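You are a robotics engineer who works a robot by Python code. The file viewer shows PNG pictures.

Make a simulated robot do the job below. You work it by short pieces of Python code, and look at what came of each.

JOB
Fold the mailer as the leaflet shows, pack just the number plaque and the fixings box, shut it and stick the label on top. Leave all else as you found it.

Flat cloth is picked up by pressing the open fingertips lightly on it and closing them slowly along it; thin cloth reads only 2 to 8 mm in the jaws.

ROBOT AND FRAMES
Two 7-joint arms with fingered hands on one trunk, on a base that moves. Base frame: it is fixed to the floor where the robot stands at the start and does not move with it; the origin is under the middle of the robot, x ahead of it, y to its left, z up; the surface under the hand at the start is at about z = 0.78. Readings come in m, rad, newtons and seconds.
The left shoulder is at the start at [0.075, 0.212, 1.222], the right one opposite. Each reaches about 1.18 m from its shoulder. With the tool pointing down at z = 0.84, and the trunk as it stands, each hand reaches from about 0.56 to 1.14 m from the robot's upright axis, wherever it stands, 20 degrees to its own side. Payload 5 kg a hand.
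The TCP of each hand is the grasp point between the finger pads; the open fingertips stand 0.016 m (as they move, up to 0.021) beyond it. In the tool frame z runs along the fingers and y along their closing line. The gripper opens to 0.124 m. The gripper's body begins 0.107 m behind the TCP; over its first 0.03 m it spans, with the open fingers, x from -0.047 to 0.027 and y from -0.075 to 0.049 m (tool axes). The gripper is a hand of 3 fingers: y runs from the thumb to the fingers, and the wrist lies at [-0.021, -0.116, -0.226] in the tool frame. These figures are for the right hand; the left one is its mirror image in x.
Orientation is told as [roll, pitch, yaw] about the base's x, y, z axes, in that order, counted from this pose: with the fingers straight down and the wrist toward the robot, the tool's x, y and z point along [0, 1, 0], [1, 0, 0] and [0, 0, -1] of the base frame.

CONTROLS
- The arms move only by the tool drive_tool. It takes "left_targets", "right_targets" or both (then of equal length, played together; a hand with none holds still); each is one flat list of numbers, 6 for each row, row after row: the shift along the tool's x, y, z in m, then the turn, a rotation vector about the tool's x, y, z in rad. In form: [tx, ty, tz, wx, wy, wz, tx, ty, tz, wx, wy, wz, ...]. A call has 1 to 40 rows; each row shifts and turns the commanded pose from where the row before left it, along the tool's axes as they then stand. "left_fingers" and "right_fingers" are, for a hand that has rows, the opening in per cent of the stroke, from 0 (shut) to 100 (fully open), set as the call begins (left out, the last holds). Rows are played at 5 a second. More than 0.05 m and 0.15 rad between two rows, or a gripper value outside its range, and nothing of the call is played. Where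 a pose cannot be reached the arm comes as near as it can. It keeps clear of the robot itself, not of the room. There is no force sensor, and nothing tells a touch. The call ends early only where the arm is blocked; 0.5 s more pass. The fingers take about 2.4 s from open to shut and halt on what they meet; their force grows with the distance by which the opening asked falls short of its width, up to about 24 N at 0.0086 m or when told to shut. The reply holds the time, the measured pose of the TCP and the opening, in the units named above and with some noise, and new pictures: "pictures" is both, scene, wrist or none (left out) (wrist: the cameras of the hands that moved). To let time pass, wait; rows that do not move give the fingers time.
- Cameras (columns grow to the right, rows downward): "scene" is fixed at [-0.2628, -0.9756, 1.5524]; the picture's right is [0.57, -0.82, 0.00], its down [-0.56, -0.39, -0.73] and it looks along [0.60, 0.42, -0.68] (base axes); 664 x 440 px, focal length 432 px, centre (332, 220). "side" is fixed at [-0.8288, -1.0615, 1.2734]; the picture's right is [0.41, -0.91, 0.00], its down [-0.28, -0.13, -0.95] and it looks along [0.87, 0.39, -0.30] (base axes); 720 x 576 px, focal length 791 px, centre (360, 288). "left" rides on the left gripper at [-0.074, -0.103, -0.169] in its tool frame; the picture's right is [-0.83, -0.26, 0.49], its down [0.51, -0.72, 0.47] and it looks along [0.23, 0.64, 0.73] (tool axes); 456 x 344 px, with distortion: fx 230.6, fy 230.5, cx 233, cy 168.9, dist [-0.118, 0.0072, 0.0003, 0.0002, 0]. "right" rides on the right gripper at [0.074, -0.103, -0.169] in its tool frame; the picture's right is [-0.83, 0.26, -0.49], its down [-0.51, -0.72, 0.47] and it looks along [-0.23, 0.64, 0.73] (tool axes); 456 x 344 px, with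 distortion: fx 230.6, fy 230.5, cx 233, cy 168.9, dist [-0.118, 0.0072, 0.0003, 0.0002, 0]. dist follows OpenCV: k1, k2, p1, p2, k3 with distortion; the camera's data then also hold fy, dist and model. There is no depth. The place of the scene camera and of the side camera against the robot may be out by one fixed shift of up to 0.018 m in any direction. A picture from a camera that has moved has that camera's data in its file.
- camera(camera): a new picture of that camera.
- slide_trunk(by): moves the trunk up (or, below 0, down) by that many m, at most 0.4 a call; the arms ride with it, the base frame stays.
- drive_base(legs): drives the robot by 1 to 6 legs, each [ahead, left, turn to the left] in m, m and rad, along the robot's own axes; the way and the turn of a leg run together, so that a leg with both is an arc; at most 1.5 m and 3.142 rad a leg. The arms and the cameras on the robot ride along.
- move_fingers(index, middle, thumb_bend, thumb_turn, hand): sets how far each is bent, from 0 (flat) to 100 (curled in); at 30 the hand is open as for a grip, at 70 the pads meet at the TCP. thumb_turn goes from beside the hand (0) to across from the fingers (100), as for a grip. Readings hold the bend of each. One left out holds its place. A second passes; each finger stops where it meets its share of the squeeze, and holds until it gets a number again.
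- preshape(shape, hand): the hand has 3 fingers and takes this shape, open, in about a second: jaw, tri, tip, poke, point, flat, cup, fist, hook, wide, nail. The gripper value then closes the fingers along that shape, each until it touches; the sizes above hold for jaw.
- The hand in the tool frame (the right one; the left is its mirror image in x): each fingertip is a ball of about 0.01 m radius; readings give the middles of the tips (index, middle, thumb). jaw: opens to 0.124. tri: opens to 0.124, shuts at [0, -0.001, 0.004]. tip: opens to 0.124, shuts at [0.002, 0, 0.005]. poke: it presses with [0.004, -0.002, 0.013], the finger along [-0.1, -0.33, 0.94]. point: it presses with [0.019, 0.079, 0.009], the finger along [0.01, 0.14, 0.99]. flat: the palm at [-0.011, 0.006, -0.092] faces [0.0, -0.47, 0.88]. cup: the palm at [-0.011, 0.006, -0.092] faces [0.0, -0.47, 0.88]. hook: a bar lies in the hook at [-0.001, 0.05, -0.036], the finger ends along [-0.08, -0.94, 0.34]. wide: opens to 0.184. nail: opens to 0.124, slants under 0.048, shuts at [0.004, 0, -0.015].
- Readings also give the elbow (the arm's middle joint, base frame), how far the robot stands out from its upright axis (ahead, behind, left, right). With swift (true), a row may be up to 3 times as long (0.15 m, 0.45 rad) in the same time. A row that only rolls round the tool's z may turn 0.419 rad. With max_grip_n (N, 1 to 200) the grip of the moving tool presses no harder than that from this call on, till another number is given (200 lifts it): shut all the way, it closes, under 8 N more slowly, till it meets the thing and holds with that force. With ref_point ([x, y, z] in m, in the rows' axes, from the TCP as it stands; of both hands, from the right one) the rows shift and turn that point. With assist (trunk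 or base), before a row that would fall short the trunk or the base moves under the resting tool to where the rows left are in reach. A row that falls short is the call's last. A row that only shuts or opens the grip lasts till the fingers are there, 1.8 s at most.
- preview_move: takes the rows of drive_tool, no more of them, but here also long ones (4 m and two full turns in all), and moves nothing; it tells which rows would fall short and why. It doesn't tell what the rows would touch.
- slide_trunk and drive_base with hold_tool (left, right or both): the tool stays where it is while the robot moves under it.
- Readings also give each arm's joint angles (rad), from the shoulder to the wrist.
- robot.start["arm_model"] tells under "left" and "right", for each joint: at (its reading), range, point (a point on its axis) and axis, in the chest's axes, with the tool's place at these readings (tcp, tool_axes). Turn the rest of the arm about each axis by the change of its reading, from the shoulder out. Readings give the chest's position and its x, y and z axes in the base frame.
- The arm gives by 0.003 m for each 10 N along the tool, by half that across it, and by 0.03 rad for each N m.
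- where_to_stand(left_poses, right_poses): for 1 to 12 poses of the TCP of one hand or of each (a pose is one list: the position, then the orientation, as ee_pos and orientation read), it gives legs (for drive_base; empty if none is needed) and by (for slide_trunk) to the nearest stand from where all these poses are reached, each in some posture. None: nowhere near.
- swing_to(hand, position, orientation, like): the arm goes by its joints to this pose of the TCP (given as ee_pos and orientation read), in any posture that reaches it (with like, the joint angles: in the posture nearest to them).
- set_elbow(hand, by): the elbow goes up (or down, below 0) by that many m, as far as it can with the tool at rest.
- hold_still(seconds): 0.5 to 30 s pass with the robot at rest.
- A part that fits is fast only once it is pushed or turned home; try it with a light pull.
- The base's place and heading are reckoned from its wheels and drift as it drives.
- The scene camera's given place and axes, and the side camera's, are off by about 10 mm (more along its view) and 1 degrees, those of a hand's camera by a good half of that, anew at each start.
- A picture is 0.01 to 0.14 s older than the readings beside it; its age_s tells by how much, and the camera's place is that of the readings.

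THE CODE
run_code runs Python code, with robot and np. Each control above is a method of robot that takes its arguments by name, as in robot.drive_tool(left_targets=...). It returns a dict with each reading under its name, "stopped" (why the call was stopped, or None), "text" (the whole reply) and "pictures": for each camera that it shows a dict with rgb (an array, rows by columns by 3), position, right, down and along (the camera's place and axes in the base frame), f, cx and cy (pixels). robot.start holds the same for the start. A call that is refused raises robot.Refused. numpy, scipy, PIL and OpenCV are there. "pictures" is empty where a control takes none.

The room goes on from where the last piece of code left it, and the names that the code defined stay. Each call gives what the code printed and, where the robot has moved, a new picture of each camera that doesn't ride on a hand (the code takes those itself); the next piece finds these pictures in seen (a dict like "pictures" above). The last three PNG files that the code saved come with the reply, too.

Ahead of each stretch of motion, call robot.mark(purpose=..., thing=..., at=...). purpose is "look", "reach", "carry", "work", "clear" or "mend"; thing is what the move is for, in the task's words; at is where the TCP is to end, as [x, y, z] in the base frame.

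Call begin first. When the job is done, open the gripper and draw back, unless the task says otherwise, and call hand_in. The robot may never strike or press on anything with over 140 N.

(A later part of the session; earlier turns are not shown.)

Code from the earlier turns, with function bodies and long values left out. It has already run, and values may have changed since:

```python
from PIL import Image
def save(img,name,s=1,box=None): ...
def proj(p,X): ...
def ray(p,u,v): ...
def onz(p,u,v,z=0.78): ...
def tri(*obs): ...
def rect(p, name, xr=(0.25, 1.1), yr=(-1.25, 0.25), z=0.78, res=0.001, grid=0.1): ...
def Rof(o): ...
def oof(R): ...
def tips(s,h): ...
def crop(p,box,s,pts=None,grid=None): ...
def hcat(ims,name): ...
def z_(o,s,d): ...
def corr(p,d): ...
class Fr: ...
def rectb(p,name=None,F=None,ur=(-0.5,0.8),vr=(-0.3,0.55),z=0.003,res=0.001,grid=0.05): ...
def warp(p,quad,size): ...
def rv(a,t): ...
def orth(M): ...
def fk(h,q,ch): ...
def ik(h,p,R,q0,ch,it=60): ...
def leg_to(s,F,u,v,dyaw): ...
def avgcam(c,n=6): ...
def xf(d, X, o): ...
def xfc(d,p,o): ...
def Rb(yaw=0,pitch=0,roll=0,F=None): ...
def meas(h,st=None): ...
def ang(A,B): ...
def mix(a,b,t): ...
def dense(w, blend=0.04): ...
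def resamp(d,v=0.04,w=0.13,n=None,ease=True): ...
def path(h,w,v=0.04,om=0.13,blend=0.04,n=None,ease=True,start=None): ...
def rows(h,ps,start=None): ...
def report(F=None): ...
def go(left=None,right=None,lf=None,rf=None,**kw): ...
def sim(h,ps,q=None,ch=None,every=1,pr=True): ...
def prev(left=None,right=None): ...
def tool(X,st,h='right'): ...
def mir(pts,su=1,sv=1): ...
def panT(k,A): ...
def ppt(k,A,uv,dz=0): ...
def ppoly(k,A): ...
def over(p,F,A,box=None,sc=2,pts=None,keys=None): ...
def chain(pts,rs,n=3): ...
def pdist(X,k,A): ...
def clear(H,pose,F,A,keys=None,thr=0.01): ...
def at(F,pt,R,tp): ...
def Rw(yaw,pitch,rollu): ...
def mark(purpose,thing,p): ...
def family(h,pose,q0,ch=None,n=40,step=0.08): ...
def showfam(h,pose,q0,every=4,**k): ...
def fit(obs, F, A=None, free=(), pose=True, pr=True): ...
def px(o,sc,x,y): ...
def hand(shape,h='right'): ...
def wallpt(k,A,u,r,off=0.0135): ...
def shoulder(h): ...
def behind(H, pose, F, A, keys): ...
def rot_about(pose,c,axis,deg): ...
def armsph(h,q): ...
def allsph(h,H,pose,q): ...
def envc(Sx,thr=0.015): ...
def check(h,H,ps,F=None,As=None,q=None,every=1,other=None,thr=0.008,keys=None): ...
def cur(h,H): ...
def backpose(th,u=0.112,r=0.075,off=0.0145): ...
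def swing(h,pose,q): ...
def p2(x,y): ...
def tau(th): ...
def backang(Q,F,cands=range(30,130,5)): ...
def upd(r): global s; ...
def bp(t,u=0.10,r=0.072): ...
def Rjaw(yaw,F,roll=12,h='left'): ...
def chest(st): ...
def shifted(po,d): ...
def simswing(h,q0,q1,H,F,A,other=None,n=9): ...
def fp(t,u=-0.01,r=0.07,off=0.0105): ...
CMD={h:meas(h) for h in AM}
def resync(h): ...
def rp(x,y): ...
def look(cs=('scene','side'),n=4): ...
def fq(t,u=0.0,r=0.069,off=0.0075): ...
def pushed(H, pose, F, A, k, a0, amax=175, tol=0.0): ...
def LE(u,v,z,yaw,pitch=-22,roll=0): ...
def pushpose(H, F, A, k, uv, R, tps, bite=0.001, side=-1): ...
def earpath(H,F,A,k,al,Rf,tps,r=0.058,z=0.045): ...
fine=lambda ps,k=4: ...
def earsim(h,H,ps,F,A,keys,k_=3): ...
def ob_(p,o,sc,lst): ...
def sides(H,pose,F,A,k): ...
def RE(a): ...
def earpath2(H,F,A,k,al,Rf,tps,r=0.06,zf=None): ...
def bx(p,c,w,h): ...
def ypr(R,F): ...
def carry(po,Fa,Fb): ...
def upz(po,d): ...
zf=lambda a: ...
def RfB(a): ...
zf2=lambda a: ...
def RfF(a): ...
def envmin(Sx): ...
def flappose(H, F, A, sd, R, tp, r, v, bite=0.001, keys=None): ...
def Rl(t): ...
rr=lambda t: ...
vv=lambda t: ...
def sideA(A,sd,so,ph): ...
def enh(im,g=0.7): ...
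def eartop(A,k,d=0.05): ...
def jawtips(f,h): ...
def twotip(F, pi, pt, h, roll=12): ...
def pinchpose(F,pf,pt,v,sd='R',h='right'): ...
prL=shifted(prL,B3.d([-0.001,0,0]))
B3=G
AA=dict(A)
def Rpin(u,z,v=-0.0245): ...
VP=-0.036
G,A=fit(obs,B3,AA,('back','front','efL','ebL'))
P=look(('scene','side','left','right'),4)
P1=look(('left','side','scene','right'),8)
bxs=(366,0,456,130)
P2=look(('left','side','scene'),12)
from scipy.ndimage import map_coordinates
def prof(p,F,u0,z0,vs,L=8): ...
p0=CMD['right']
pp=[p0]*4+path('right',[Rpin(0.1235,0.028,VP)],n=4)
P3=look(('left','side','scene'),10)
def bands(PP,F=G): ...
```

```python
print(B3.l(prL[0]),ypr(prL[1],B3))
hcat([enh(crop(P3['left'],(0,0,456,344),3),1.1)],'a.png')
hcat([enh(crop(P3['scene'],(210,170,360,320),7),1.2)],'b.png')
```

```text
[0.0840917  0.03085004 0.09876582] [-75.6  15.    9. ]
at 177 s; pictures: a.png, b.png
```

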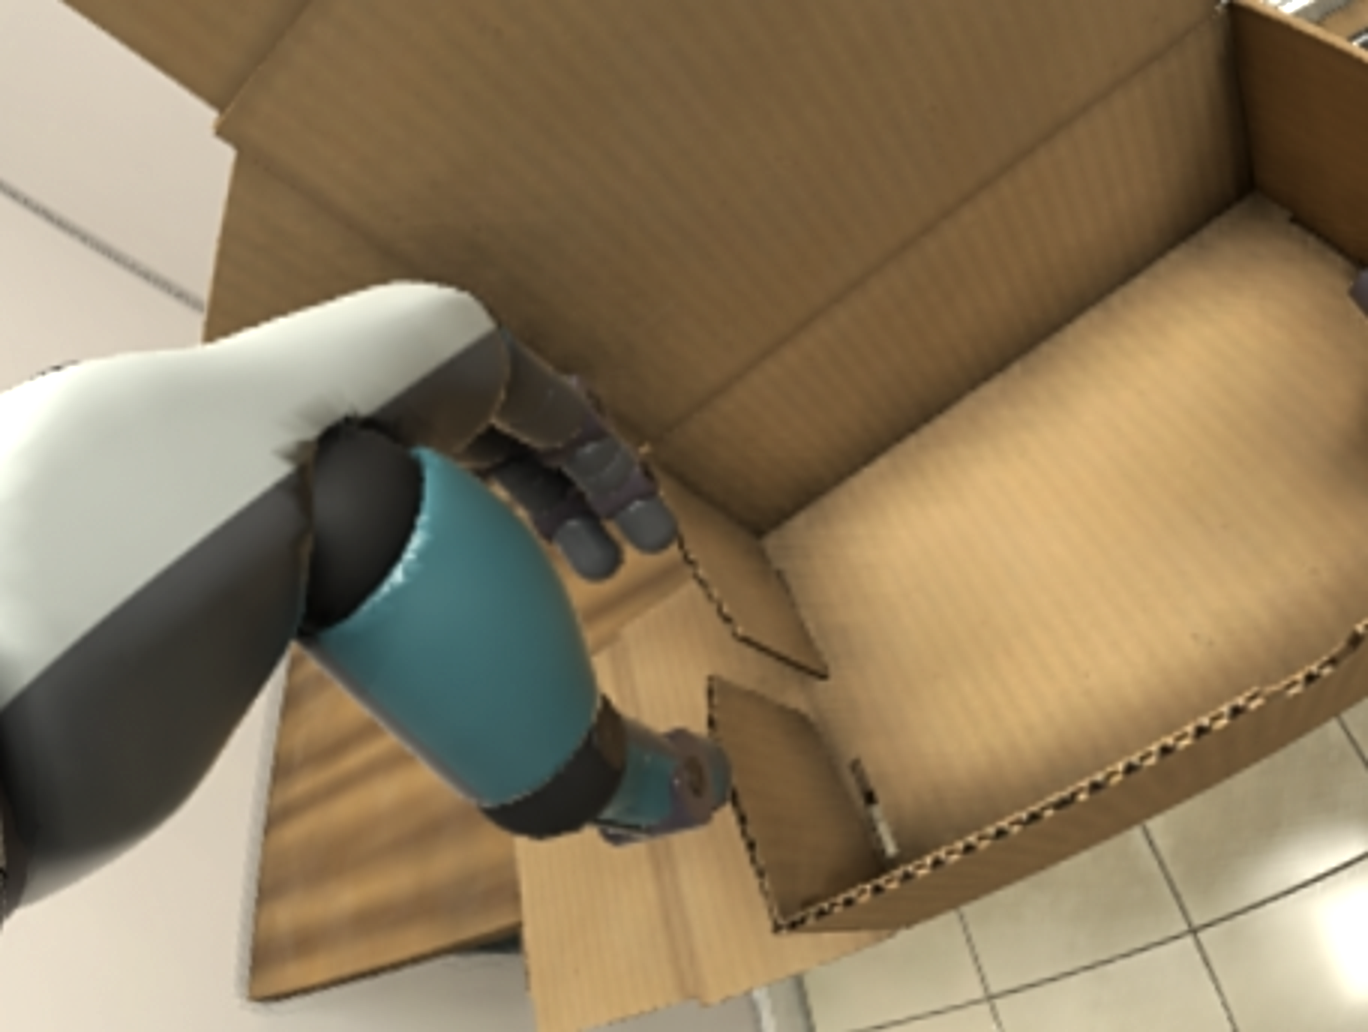

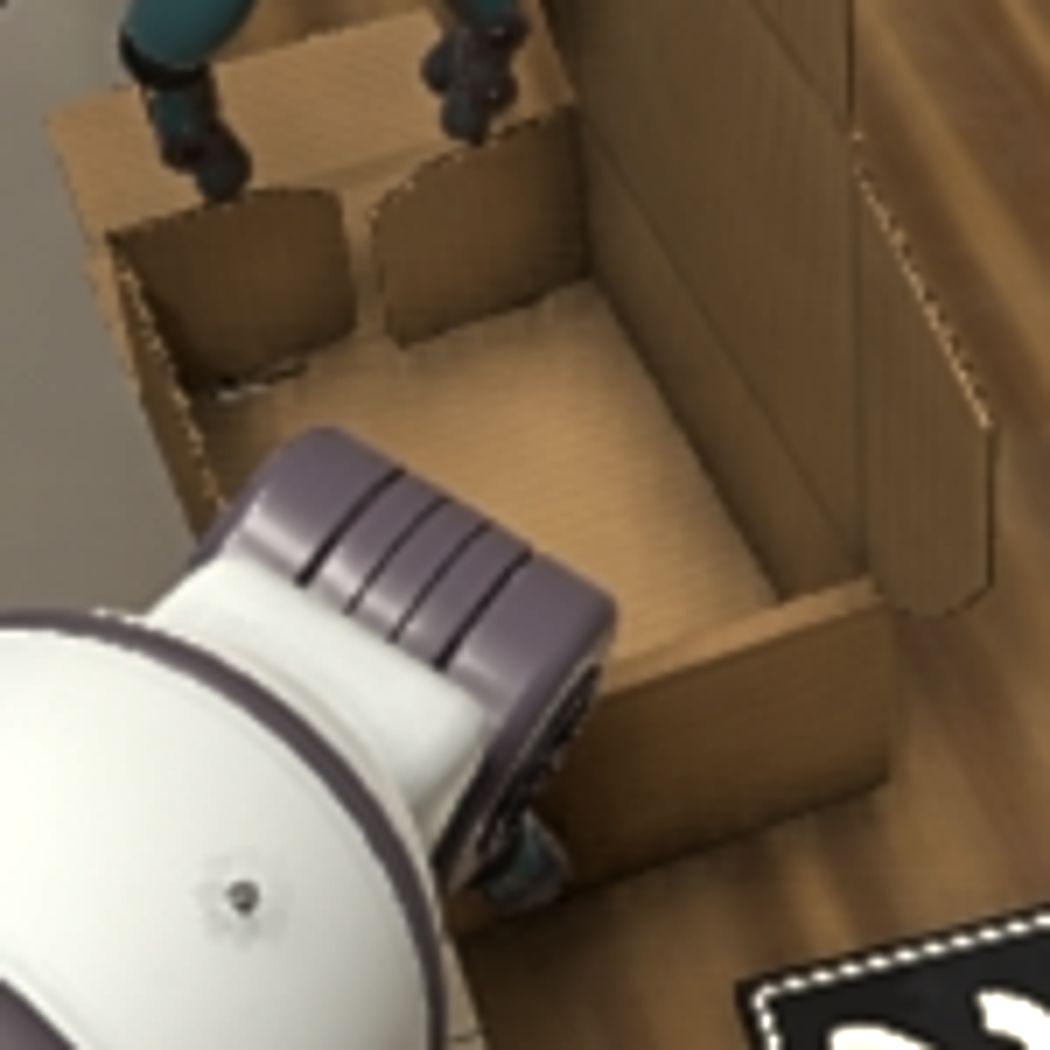

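```python
obs=ob_(P3['left'],(0,0),3,[('base',(-0.129,0.0865),762,540),('base',(0.121,0.0865),1253,192),('front',(-0.13,-0.174),778,932),('base',(-0.124,-0.028),855,760),('base',(-0.124,-0.06),892,858),('siL',(-0.3135,-0.08),530,1030)][:5])+ob_(P3['scene'],(210,170),7,[('base',(0.1335,0.088),887,778),('siL',(-0.3135,-0.08),48,113),('base',(-0.129,0.0865),590,282),('front',(-0.13,-0.174),110,237)])
G,A=fit(obs,G,dict(AA,soR=90),free=('front',))
print(B3.l(G.o), G.l(meas('right')[0]+meas('right')[1]@np.array([0,0,0.004])))
A=dict(A,soR=90,stR=70,siR=110,back=90)
OR=cur('right',hand(0.1,'right'))
for f,yaw,pit,rol,v in [(0.0,-85,12,9,0.045),(0.0,-85,20,5,0.05),(0.55,-80,15,9,0.036)]:
    H=hand(f,'left');i_,m_,t_=jawtips(f,'left')
    po=at(G,(0.1245,v,0.103),Rb(yaw,pit,rol,G),i_)
    print(f,yaw,pit,rol,'tips',G.l(po[0]+np.array([i_,m_,t_])@po[1].T).round(3).tolist())
    check('left',H,[upz(CMD['left'],0.03),mix(upz(CMD['left'],0.04),upz(po,0.03),0.5),po],G,A,other=OR)
```

```text
res [[-0.2, -0.5], [-0.5, 2.1], [-0.7, 0.4], [2.9, 1.0], [1.9, -3.4], [-0.3, 0.2], [-0.0, 0.0], [0.7, -0.5], [0.5, -0.9]] 
frame [ 0.1623 -0.1406  0.    ] yaw 3.82 {'back': 90.1, 'front': 93.4, 'ebR': 90.0, 'efL': 78.5, 'ebL': 84.0, 'soL': 0.0, 'lid': -0.7, 'efR': 90.0, 'soR': 90.0, 'stR': 90.0, 'siR': 90.0}
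[-0.00976567 -0.00384892  0.        ] [ 0.13316317 -0.03045905  0.03257673]
0.0 -85 12 9 tips [[0.125, 0.045, 0.103], [0.122, 0.069, 0.107], [0.103, 0.051, 0.101]]
0  m0.35 q [ 1.1  0.3 -0.7  1.8  0.1 -1.7  0.6] el [-0.18 -0.59  0.15] {}
1  m0.67 q [ 1.2  0.3 -0.7  1.7  0.6 -1.3  0. ] el [-0.18 -0.56  0.18] {}
2  m0.51 q [ 1.3  0.1 -0.8  1.2  1.3 -1.1 -0.9] el [-0.11 -0.49  0.23] {'tuck': (6, 46, 'in'), 'soR': (4, 19, 'in'), 'stR': (-3, 19, 'out'), 'siR': (-1, 19, 'in')}
0.0 -85 20 5 tips [[0.124, 0.05, 0.103], [0.122, 0.074, 0.105], [0.104, 0.056, 0.097]]
0  m0.35 q [ 1.1  0.3 -0.7  1.8  0.1 -1.7  0.6] el [-0.18 -0.59  0.15] {}
1  m0.68 q [ 1.2  0.3 -0.7  1.6  0.7 -1.2 -0. ] el [-0.19 -0.56  0.17] {}
2  m0.50 q [ 1.3  0.1 -0.8  1.1  1.4 -1.1 -1. ] el [-0.11 -0.5   0.22] {'lid': (-10, 46, 'in'), 'tuck': (-13, 46, 'in'), 'lfR': (4, 6, 'in'), 'soR': (4, 19, 'in'), 'stR': (-3, 19, 'out'), 'siR': (-1, 19, 'in')}
0.55 -80 15 9 tips [[0.124, 0.036, 0.103], [0.12, 0.06, 0.106], [0.039, 0.029, 0.083]]
0  m0.35 q [ 1.1  0.3 -0.7  1.8  0.1 -1.7  0.6] el [-0.18 -0.59  0.15] {}
1  m0.70 q [ 1.1  0.3 -0.7  1.7  0.6 -1.2  0.1] el [-0.19 -0.57  0.17] {}
2  m0.61 q [ 1.3  0.2 -0.8  1.3  1.2 -1.  -0.8] el [-0.15 -0.52  0.2 ] {'soR': (4, 19, 'in'), 'stR': (-3, 19, 'out'), 'siR': (-1, 19, 'in'), 'other': (37, 12, 30)}
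at 177 s; pictures: none, as the robot has not moved
```

```python
H=hand(0.55,'left');i_,m_,t_=jawtips(0.55,'left')
Rpr=Rb(-80,12,5,G)
def prs(z,u=0.1245,v=0.036): return at(G,(u,v,z),Rpr,i_)
print(G.l(prs(0.103)[0]+np.array([i_,m_,t_])@Rpr.T).round(3))
w=[upz(CMD['left'],0.035),upz(mix(CMD['left'],prs(0.11),0.55),0.045),prs(0.125,0.12),prs(0.111)]
pp=path('left',w,v=0.04,om=0.14,blend=0.03)
qs=check('left',H,pp,G,A,other=OR,every=2)
```

```text
[[0.124 0.036 0.103]
 [0.12  0.06  0.105]
 [0.038 0.029 0.087]]
0  m0.37 q [ 1.1  0.3 -0.7  1.8  0.1 -1.6  0.6] el [-0.18 -0.59  0.15] {}
2  m0.48 q [ 1.1  0.3 -0.7  1.8  0.3 -1.5  0.4] el [-0.19 -0.58  0.16] {}
4  m0.61 q [ 1.1  0.3 -0.7  1.7  0.5 -1.4  0.2] el [-0.19 -0.57  0.16] {'lid': (6, 3, 'in')}
6  m0.67 q [ 1.2  0.3 -0.7  1.7  0.7 -1.3 -0. ] el [-0.18 -0.56  0.18] {'lid': (7, 3, 'in')}
8  m0.64 q [ 1.2  0.2 -0.7  1.5  0.9 -1.2 -0.3] el [-0.17 -0.54  0.19] {}
10  m0.59 q [ 1.3  0.2 -0.7  1.4  1.1 -1.2 -0.6] el [-0.15 -0.52  0.2 ] {}
12  m0.54 q [ 1.3  0.1 -0.7  1.3  1.2 -1.2 -0.8] el [-0.13 -0.51  0.2 ] {'stR': (5, 19, 'out'), 'siR': (7, 19, 'in')}
at 177 s; pictures: none, as the robot has not moved
```

```python
w[1]=shifted(w[1],G.d([0,-0.02,0]))
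pp=path('left',w,v=0.04,om=0.14,blend=0.03)
mark('reach','top strip of the right side wall',pp[-1][0])
go(left=pp,lf=55)
report(G)
P4=look(('left','side','scene'),8)
bands({k:P4[k] for k in ('side','scene')})
hcat([enh(crop(P4['left'],(0,0,456,344),3),1.2)],'a.png')
```

```text
left tcp [0.0806 0.036  0.1091] err [ 0.6 -0.4  2.1] rot [ 0.    -0.002 -0.001] w 0.068 elbow [-0.13 -0.51  0.2 ] q [1.269, 0.14, -0.74, 1.293, 1.187, -1.192, -0.817]
   tips [[0.1257, 0.0372, 0.1132], [0.1208, 0.0601, 0.1145], [0.0376, 0.0296, 0.0975]] [48.0, 48.0, 49.0, 100.0]
right tcp [ 0.1327 -0.0314  0.036 ] err [-0.8  0.7  4.2] rot [ 0.    -0.001  0.003] w 0.0133 elbow [ 0.71 -0.48  0.43] q [1.78, 0.953, -1.796, 1.693, 1.752, -0.562, -1.023]
   tips [[0.1203, -0.037, 0.0296], [0.1179, -0.0159, 0.0369], [0.1437, -0.0307, 0.0341]] [69.0, 68.0, 67.0, 100.0]
side [52, 52, 52, 51, 51, 51, 52, 52, 58, 71, 84, 91, 92, 92, 92, 91, 92, 91, 88, 85, 85, 85, 87, 88, 90, 91, 93, 94, 94, 94, 93, 92, 92]
scene [61, 64, 66, 67, 67, 67, 68, 69, 69, 69, 69, 73, 79, 84, 86, 86, 85, 85, 86, 87, 87, 87, 89, 90, 91, 91, 90, 90, 90, 90, 90, 90, 90]
at 180 s; pictures: scene, side, a.png
```

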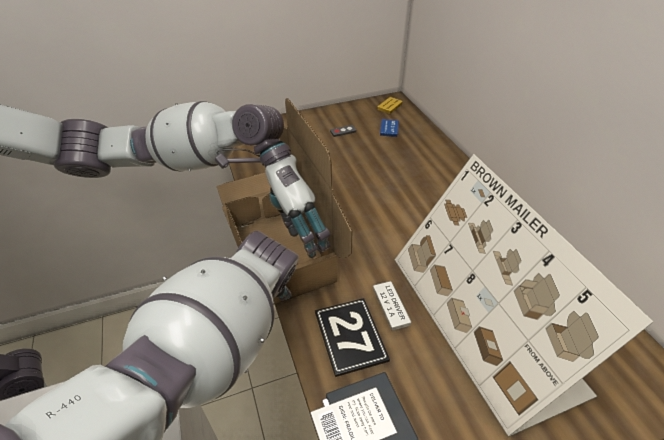

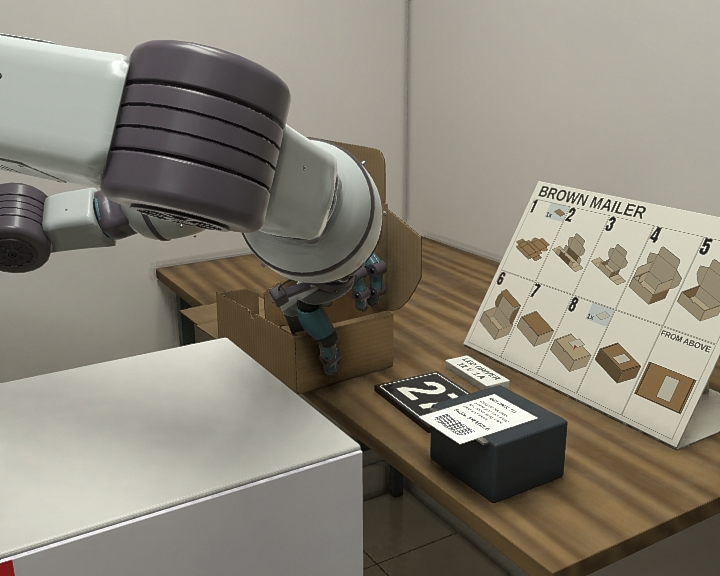

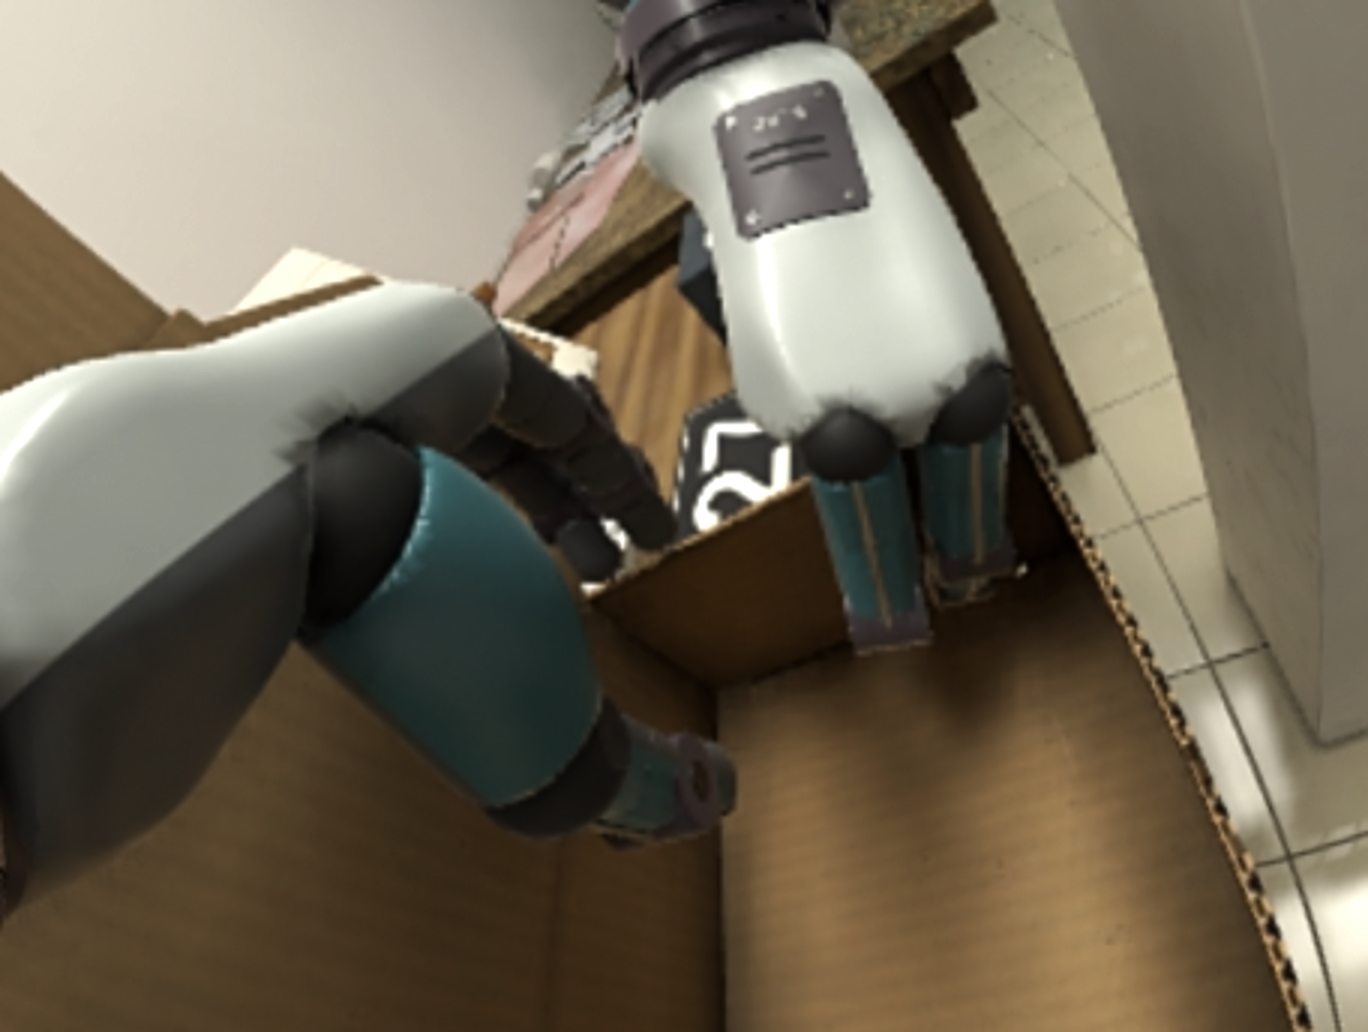

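```python
P4=look(('left',),16)
b4=(190,150,370,245)
hcat([enh(crop(P4['left'],b4,8),2.6)],'a.png')
pts=[G.w([u,v,0.0015]) for u in (0.1215,0.1265) for v in (-0.06,-0.028,0.028,0.06)]
hcat([over(P4['left'],G,A,b4,8,pts=pts,keys=['base','siR'])],'b.png')
```

```text
at 180 s; pictures: a.png, b.png
```

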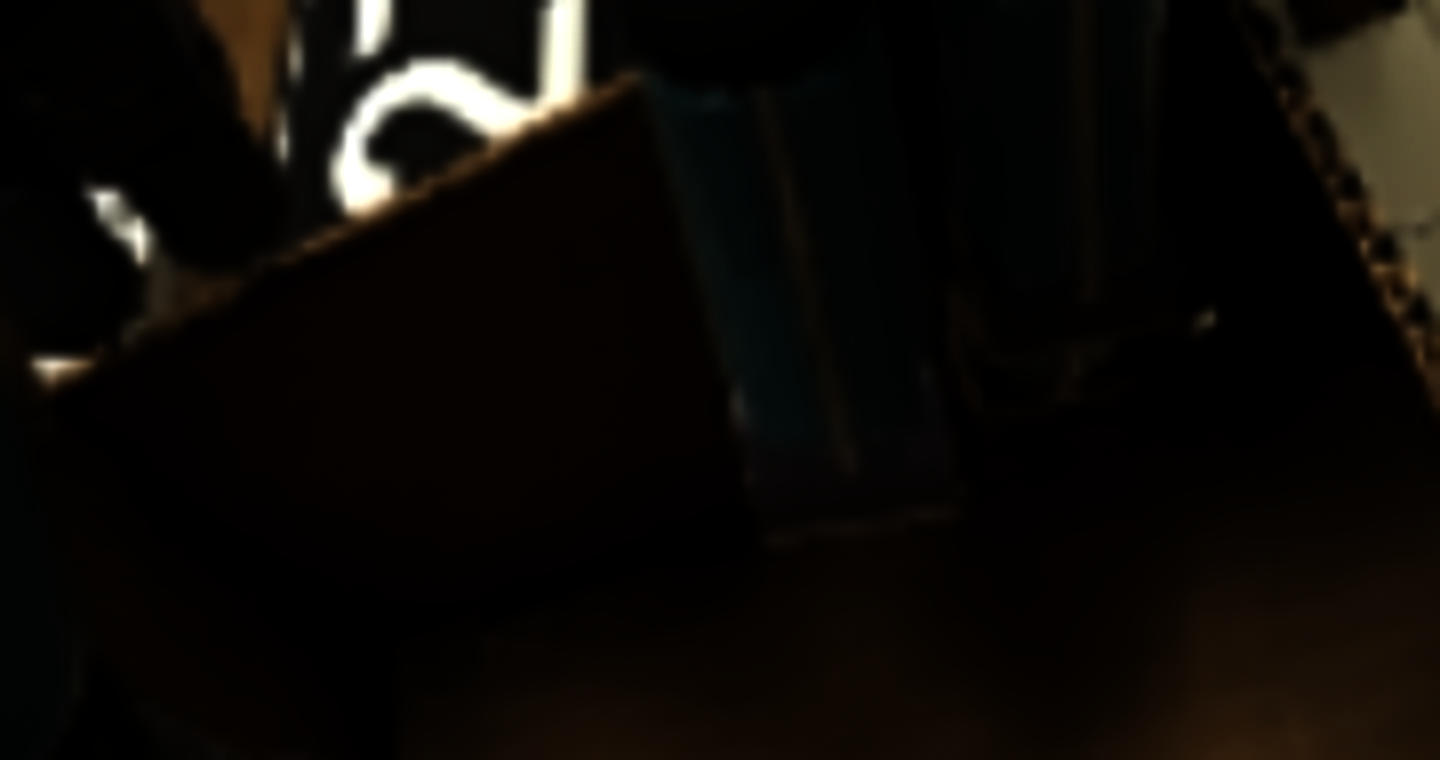

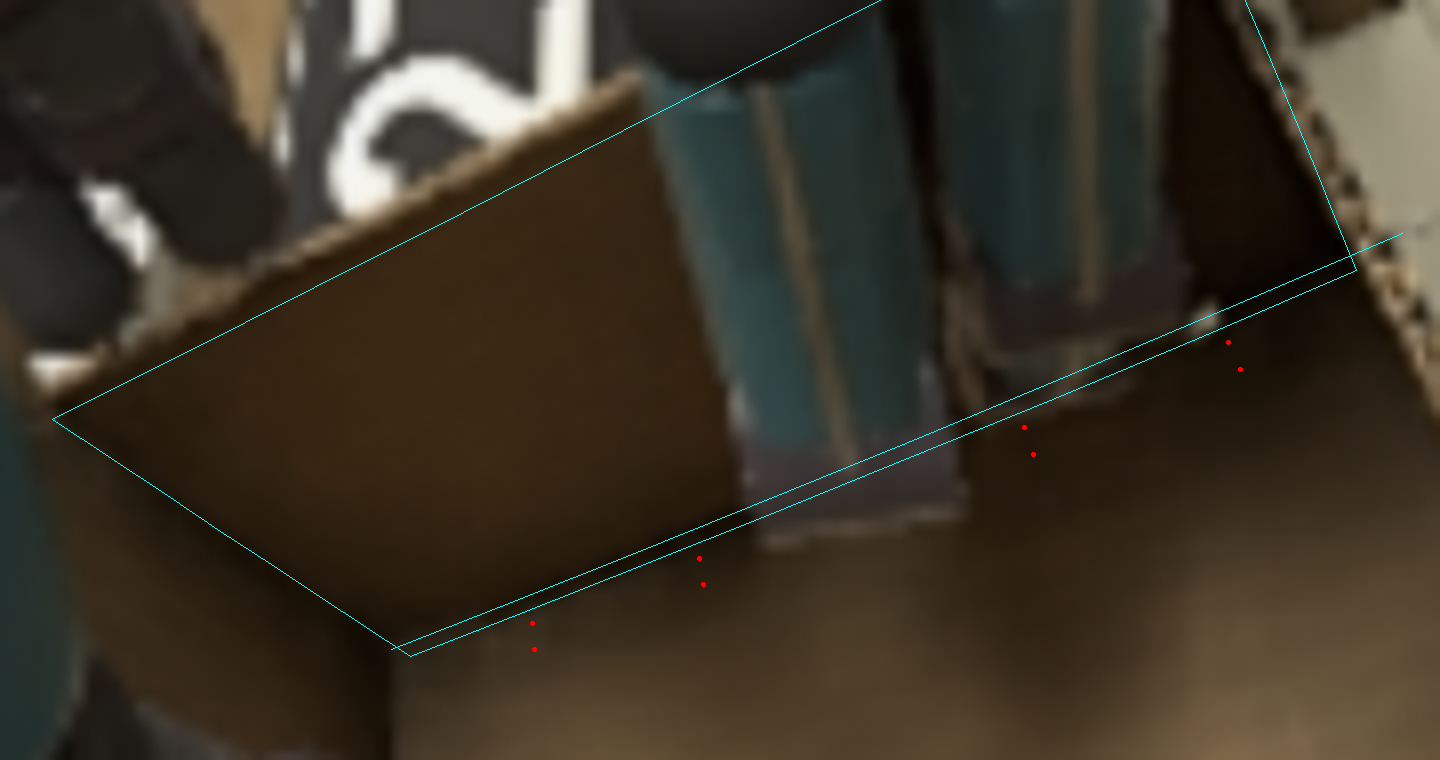

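```python
def gain(im,g,lo=0): return Image.fromarray(np.clip((np.asarray(im).astype(float)-lo)*g,0,255).astype(np.uint8))
def cropf(p,box,sc,g=1,lo=0):
    import cv2
    a=np.asarray(p['rgb']).astype(np.float32)[box[1]:box[3],box[0]:box[2]]
    a=cv2.resize(a,None,fx=sc,fy=sc,interpolation=cv2.INTER_CUBIC)
    return Image.fromarray(np.clip((a-lo)*g,0,255).astype(np.uint8))
hcat([cropf(P4['left'],(225,195,300,240),16,4,5)],'a.png')
hcat([cropf(P4['left'],(300,170,365,215),16,4,0)],'b.png')
```

```text
at 180 s; pictures: a.png, b.png
```

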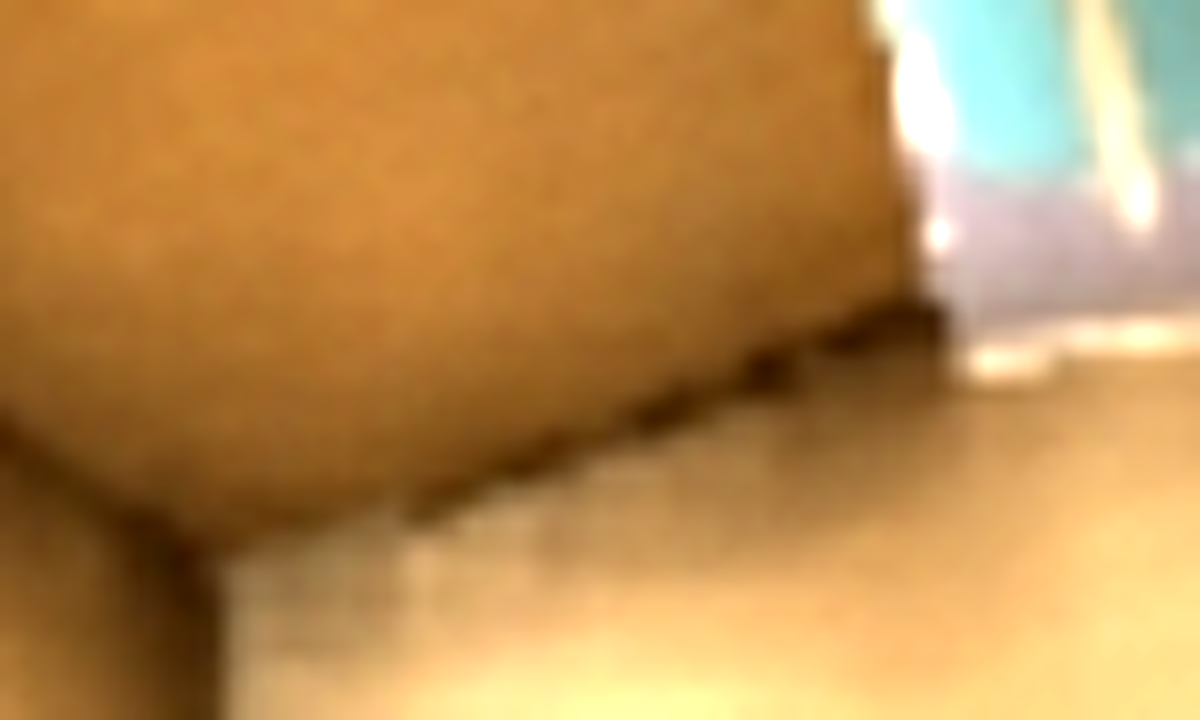

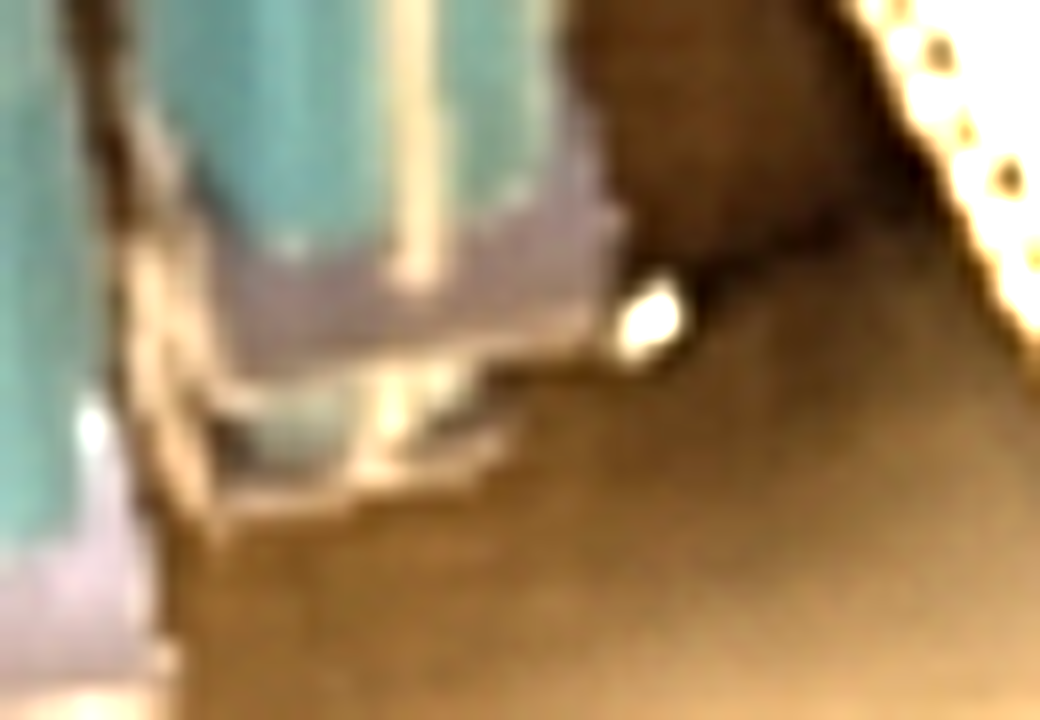

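```python
mark('work','right inner wall of the mailer',prs(0.094)[0])
ims=[cropf(P4['left'],(190,150,370,245),4,2.5)]
for z in (0.101,0.094):
    go(left=path('left',[prs(z,0.124)],n=3))
    report(G)
    Q=look(('left',),8);ims.append(cropf(Q['left'],(190,150,370,245),4,2.5))
def vcat(ims,name):
    o=Image.new('RGB',(max(i.width for i in ims),sum(i.height for i in ims)));y=0
    for i in ims:o.paste(i,(0,y));y+=i.height
    o.save(name)
vcat(ims,'a.png')
hcat([cropf(Q['left'],(225,180,365,240),10,4,3)],'b.png')
P5=look(('side',),8)
hcat([cropf(P4s['side'],(330,280,400,350),10,1.6) if 'P4s' in globals() else cropf(P3['side'],(330,280,400,350),10,1.6),cropf(P5['side'],(330,280,400,350),10,1.6)],'c.png')
```

```text
left tcp [0.0805 0.0357 0.0998] err [ 0.9 -0.8  2.8] rot [ 0.    -0.004 -0.001] w 0.0683 elbow [-0.12 -0.51  0.2 ] q [1.258, 0.14, -0.742, 1.286, 1.187, -1.182, -0.827]
   tips [[0.1255, 0.0369, 0.104], [0.1206, 0.0598, 0.1053], [0.0375, 0.0293, 0.0882]] [48.0, 48.0, 49.0, 100.0]
right tcp [ 0.1327 -0.0315  0.0359] err [-0.7  0.7  4.1] rot [ 0.    -0.001  0.003] w 0.0133 elbow [ 0.72 -0.48  0.42] q [1.778, 0.951, -1.796, 1.693, 1.752, -0.562, -1.023]
   tips [[0.1203, -0.0371, 0.0295], [0.1179, -0.016, 0.0368], [0.1437, -0.0308, 0.034]] [69.0, 68.0, 67.0, 100.0]
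left tcp [0.0794 0.0362 0.0972] err [-0.2 -0.3  7.2] rot [ 0.003 -0.021  0.003] w 0.0689 elbow [-0.13 -0.52  0.2 ] q [1.25, 0.14, -0.733, 1.283, 1.196, -1.173, -0.84]
   tips [[0.1244, 0.0357, 0.1023], [0.1193, 0.0604, 0.1035], [0.0366, 0.0297, 0.0848]] [47.0, 48.0, 49.0, 100.0]
right tcp [ 0.1331 -0.0319  0.0356] err [-0.4  0.3  3.8] rot [0.002 0.003 0.001] w 0.0133 elbow [ 0.72 -0.48  0.42] q [1.778, 0.951, -1.796, 1.691, 1.752, -0.562, -1.025]
   tips [[0.1206, -0.0375, 0.0292], [0.1183, -0.0163, 0.0366], [0.144, -0.0312, 0.0337]] [69.0, 68.0, 67.0, 100.0]
at 182 s; pictures: scene, side, a.png, b.png, c.png
```

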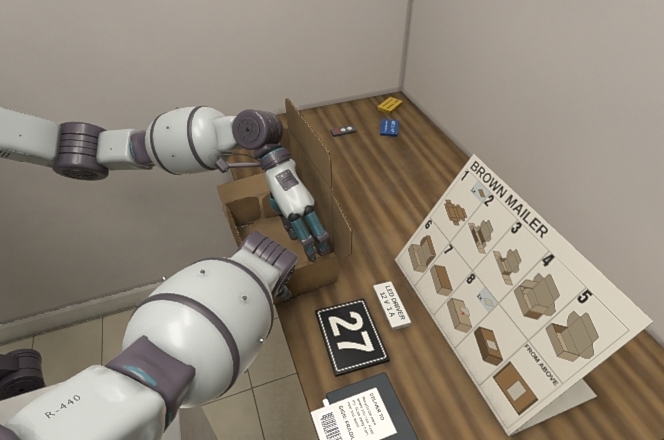

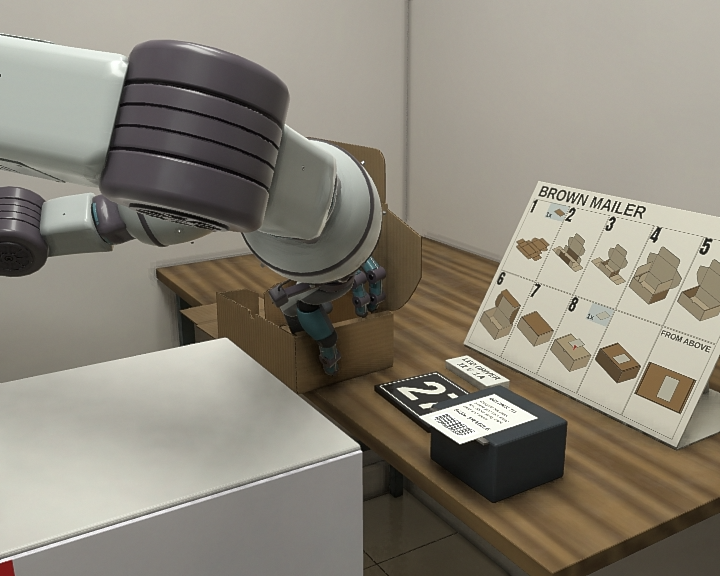

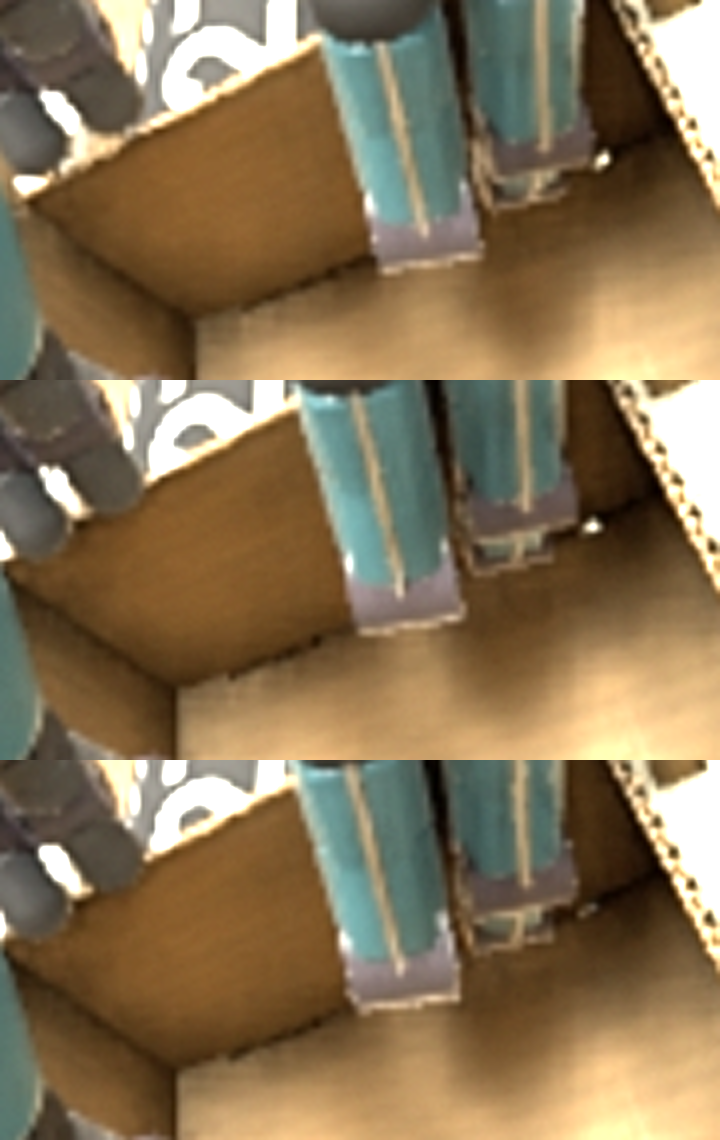

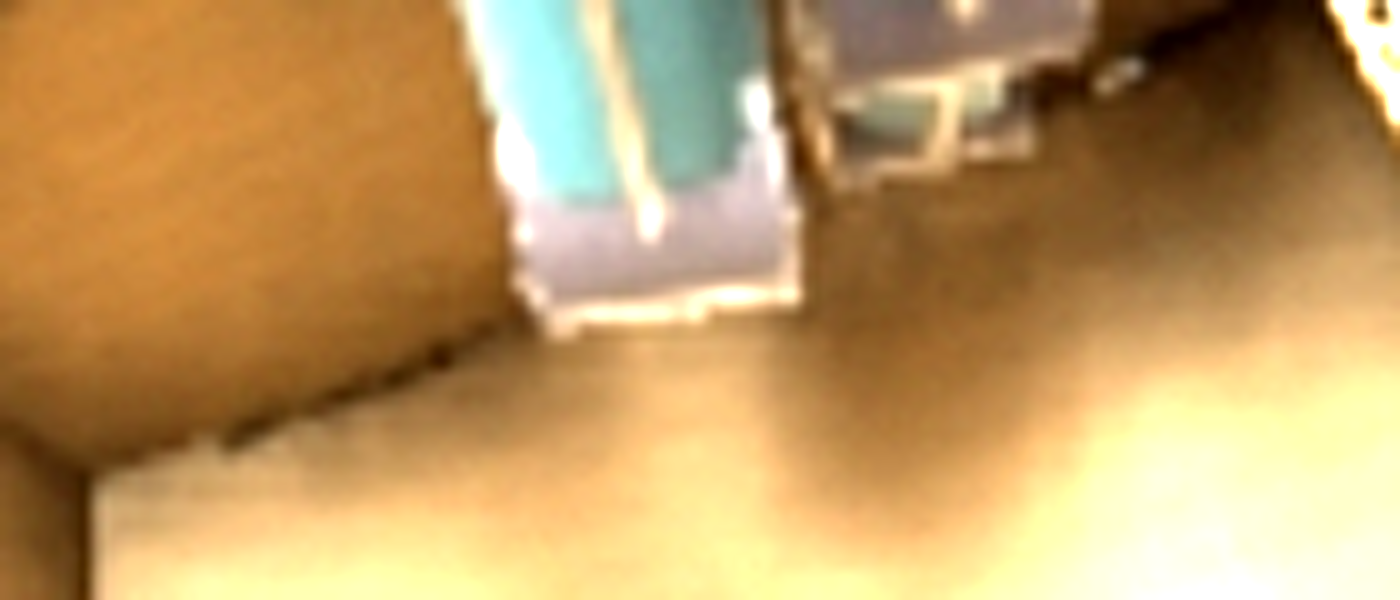

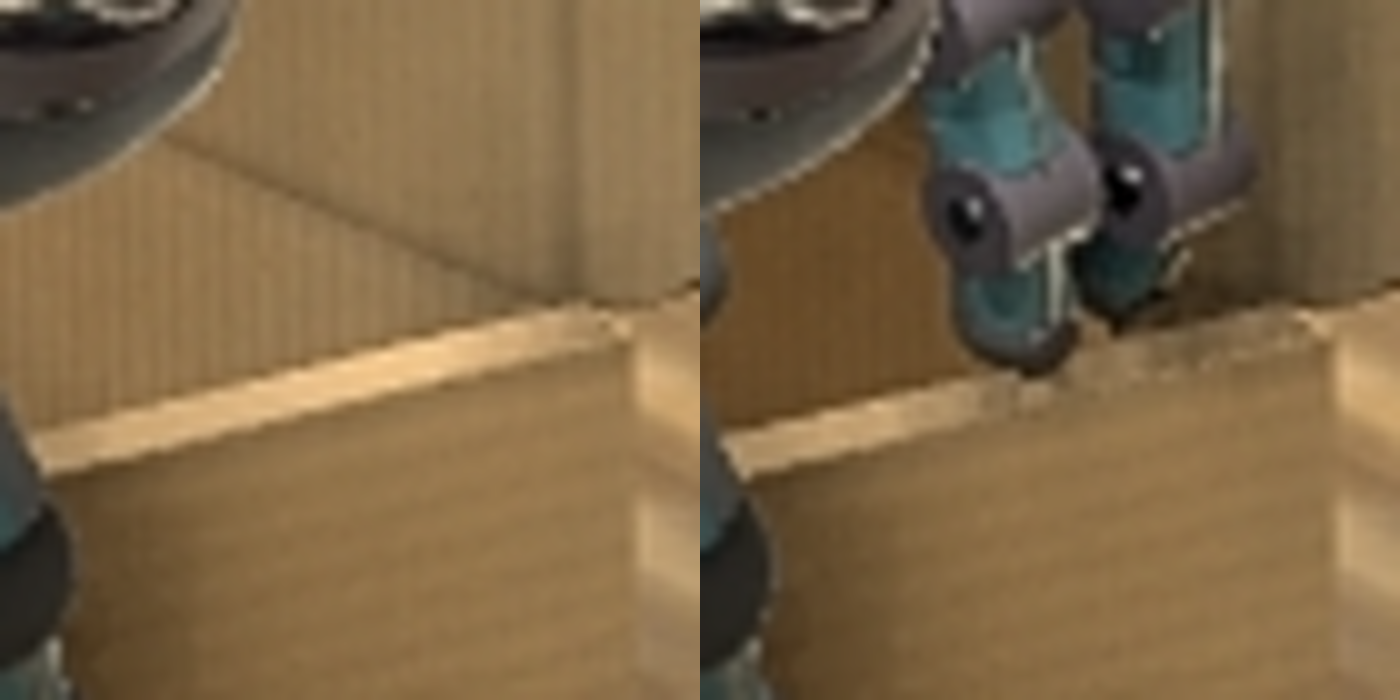

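```python
ims=[cropf(Q['left'],(190,150,370,245),4,2.5)];sd_=[cropf(P5['side'],(330,295,400,335),8,1.6)]
go(left=path('left',[prs(0.089,0.124)],n=3))
report(G)
Q=look(('left','side'),8);ims.append(cropf(Q['left'],(190,150,370,245),4,2.5));sd_.append(cropf(Q['side'],(330,295,400,335),8,1.6))
go(right=path('right',[upz(CMD['right'],0.003)],n=3)+[upz(CMD['right'],0.003)]*2,rf=10.5)
report(G)
Q=look(('left','side'),8);ims.append(cropf(Q['left'],(190,150,370,245),4,2.5));sd_.append(cropf(Q['side'],(330,295,400,335),8,1.6))
vcat(ims,'a.png');vcat(sd_,'c.png')
hcat([cropf(Q['left'],(225,180,365,240),10,4,3)],'b.png')
```

```text
left tcp [0.0793 0.0357 0.0968] err [-0.3 -0.8 11.8] rot [ 0.005 -0.033  0.001] w 0.0689 elbow [-0.13 -0.52  0.19] q [1.243, 0.141, -0.728, 1.285, 1.204, -1.166, -0.85]
   tips [[0.1252, 0.0357, 0.1024], [0.1192, 0.0598, 0.1036], [0.0367, 0.0293, 0.0839]] [47.0, 48.0, 49.0, 100.0]
right tcp [ 0.1331 -0.0321  0.0357] err [-0.3  0.   3.9] rot [0.004 0.003 0.001] w 0.0118 elbow [ 0.72 -0.48  0.42] q [1.778, 0.951, -1.796, 1.691, 1.752, -0.56, -1.023]
   tips [[0.1189, -0.0397, 0.0287], [0.1183, -0.0165, 0.0368], [0.1437, -0.0313, 0.0337]] [69.0, 68.0, 67.0, 100.0]
left tcp [0.0796 0.0361 0.096 ] err [ 0.1 -0.3 11. ] rot [ 0.004 -0.031  0.005] w 0.0681 elbow [-0.13 -0.52  0.19] q [1.243, 0.14, -0.728, 1.285, 1.201, -1.164, -0.846]
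   tips [[0.1253, 0.0356, 0.1012], [0.1195, 0.0604, 0.1027], [0.037, 0.0296, 0.0831]] [48.0, 48.0, 49.0, 100.0]
right tcp [ 0.1327 -0.0323  0.0358] err [-0.7 -0.2  1. ] rot [-0.001 -0.001  0.002] w 0.0123 elbow [ 0.72 -0.48  0.42] q [1.778, 0.951, -1.794, 1.691, 1.752, -0.565, -1.023]
   tips [[0.1186, -0.04, 0.0287], [0.1179, -0.0156, 0.0364], [0.1452, -0.032, 0.0332]] [68.0, 67.0, 67.0, 100.0]
at 185 s; pictures: scene, side, a.png, c.png, b.png
```

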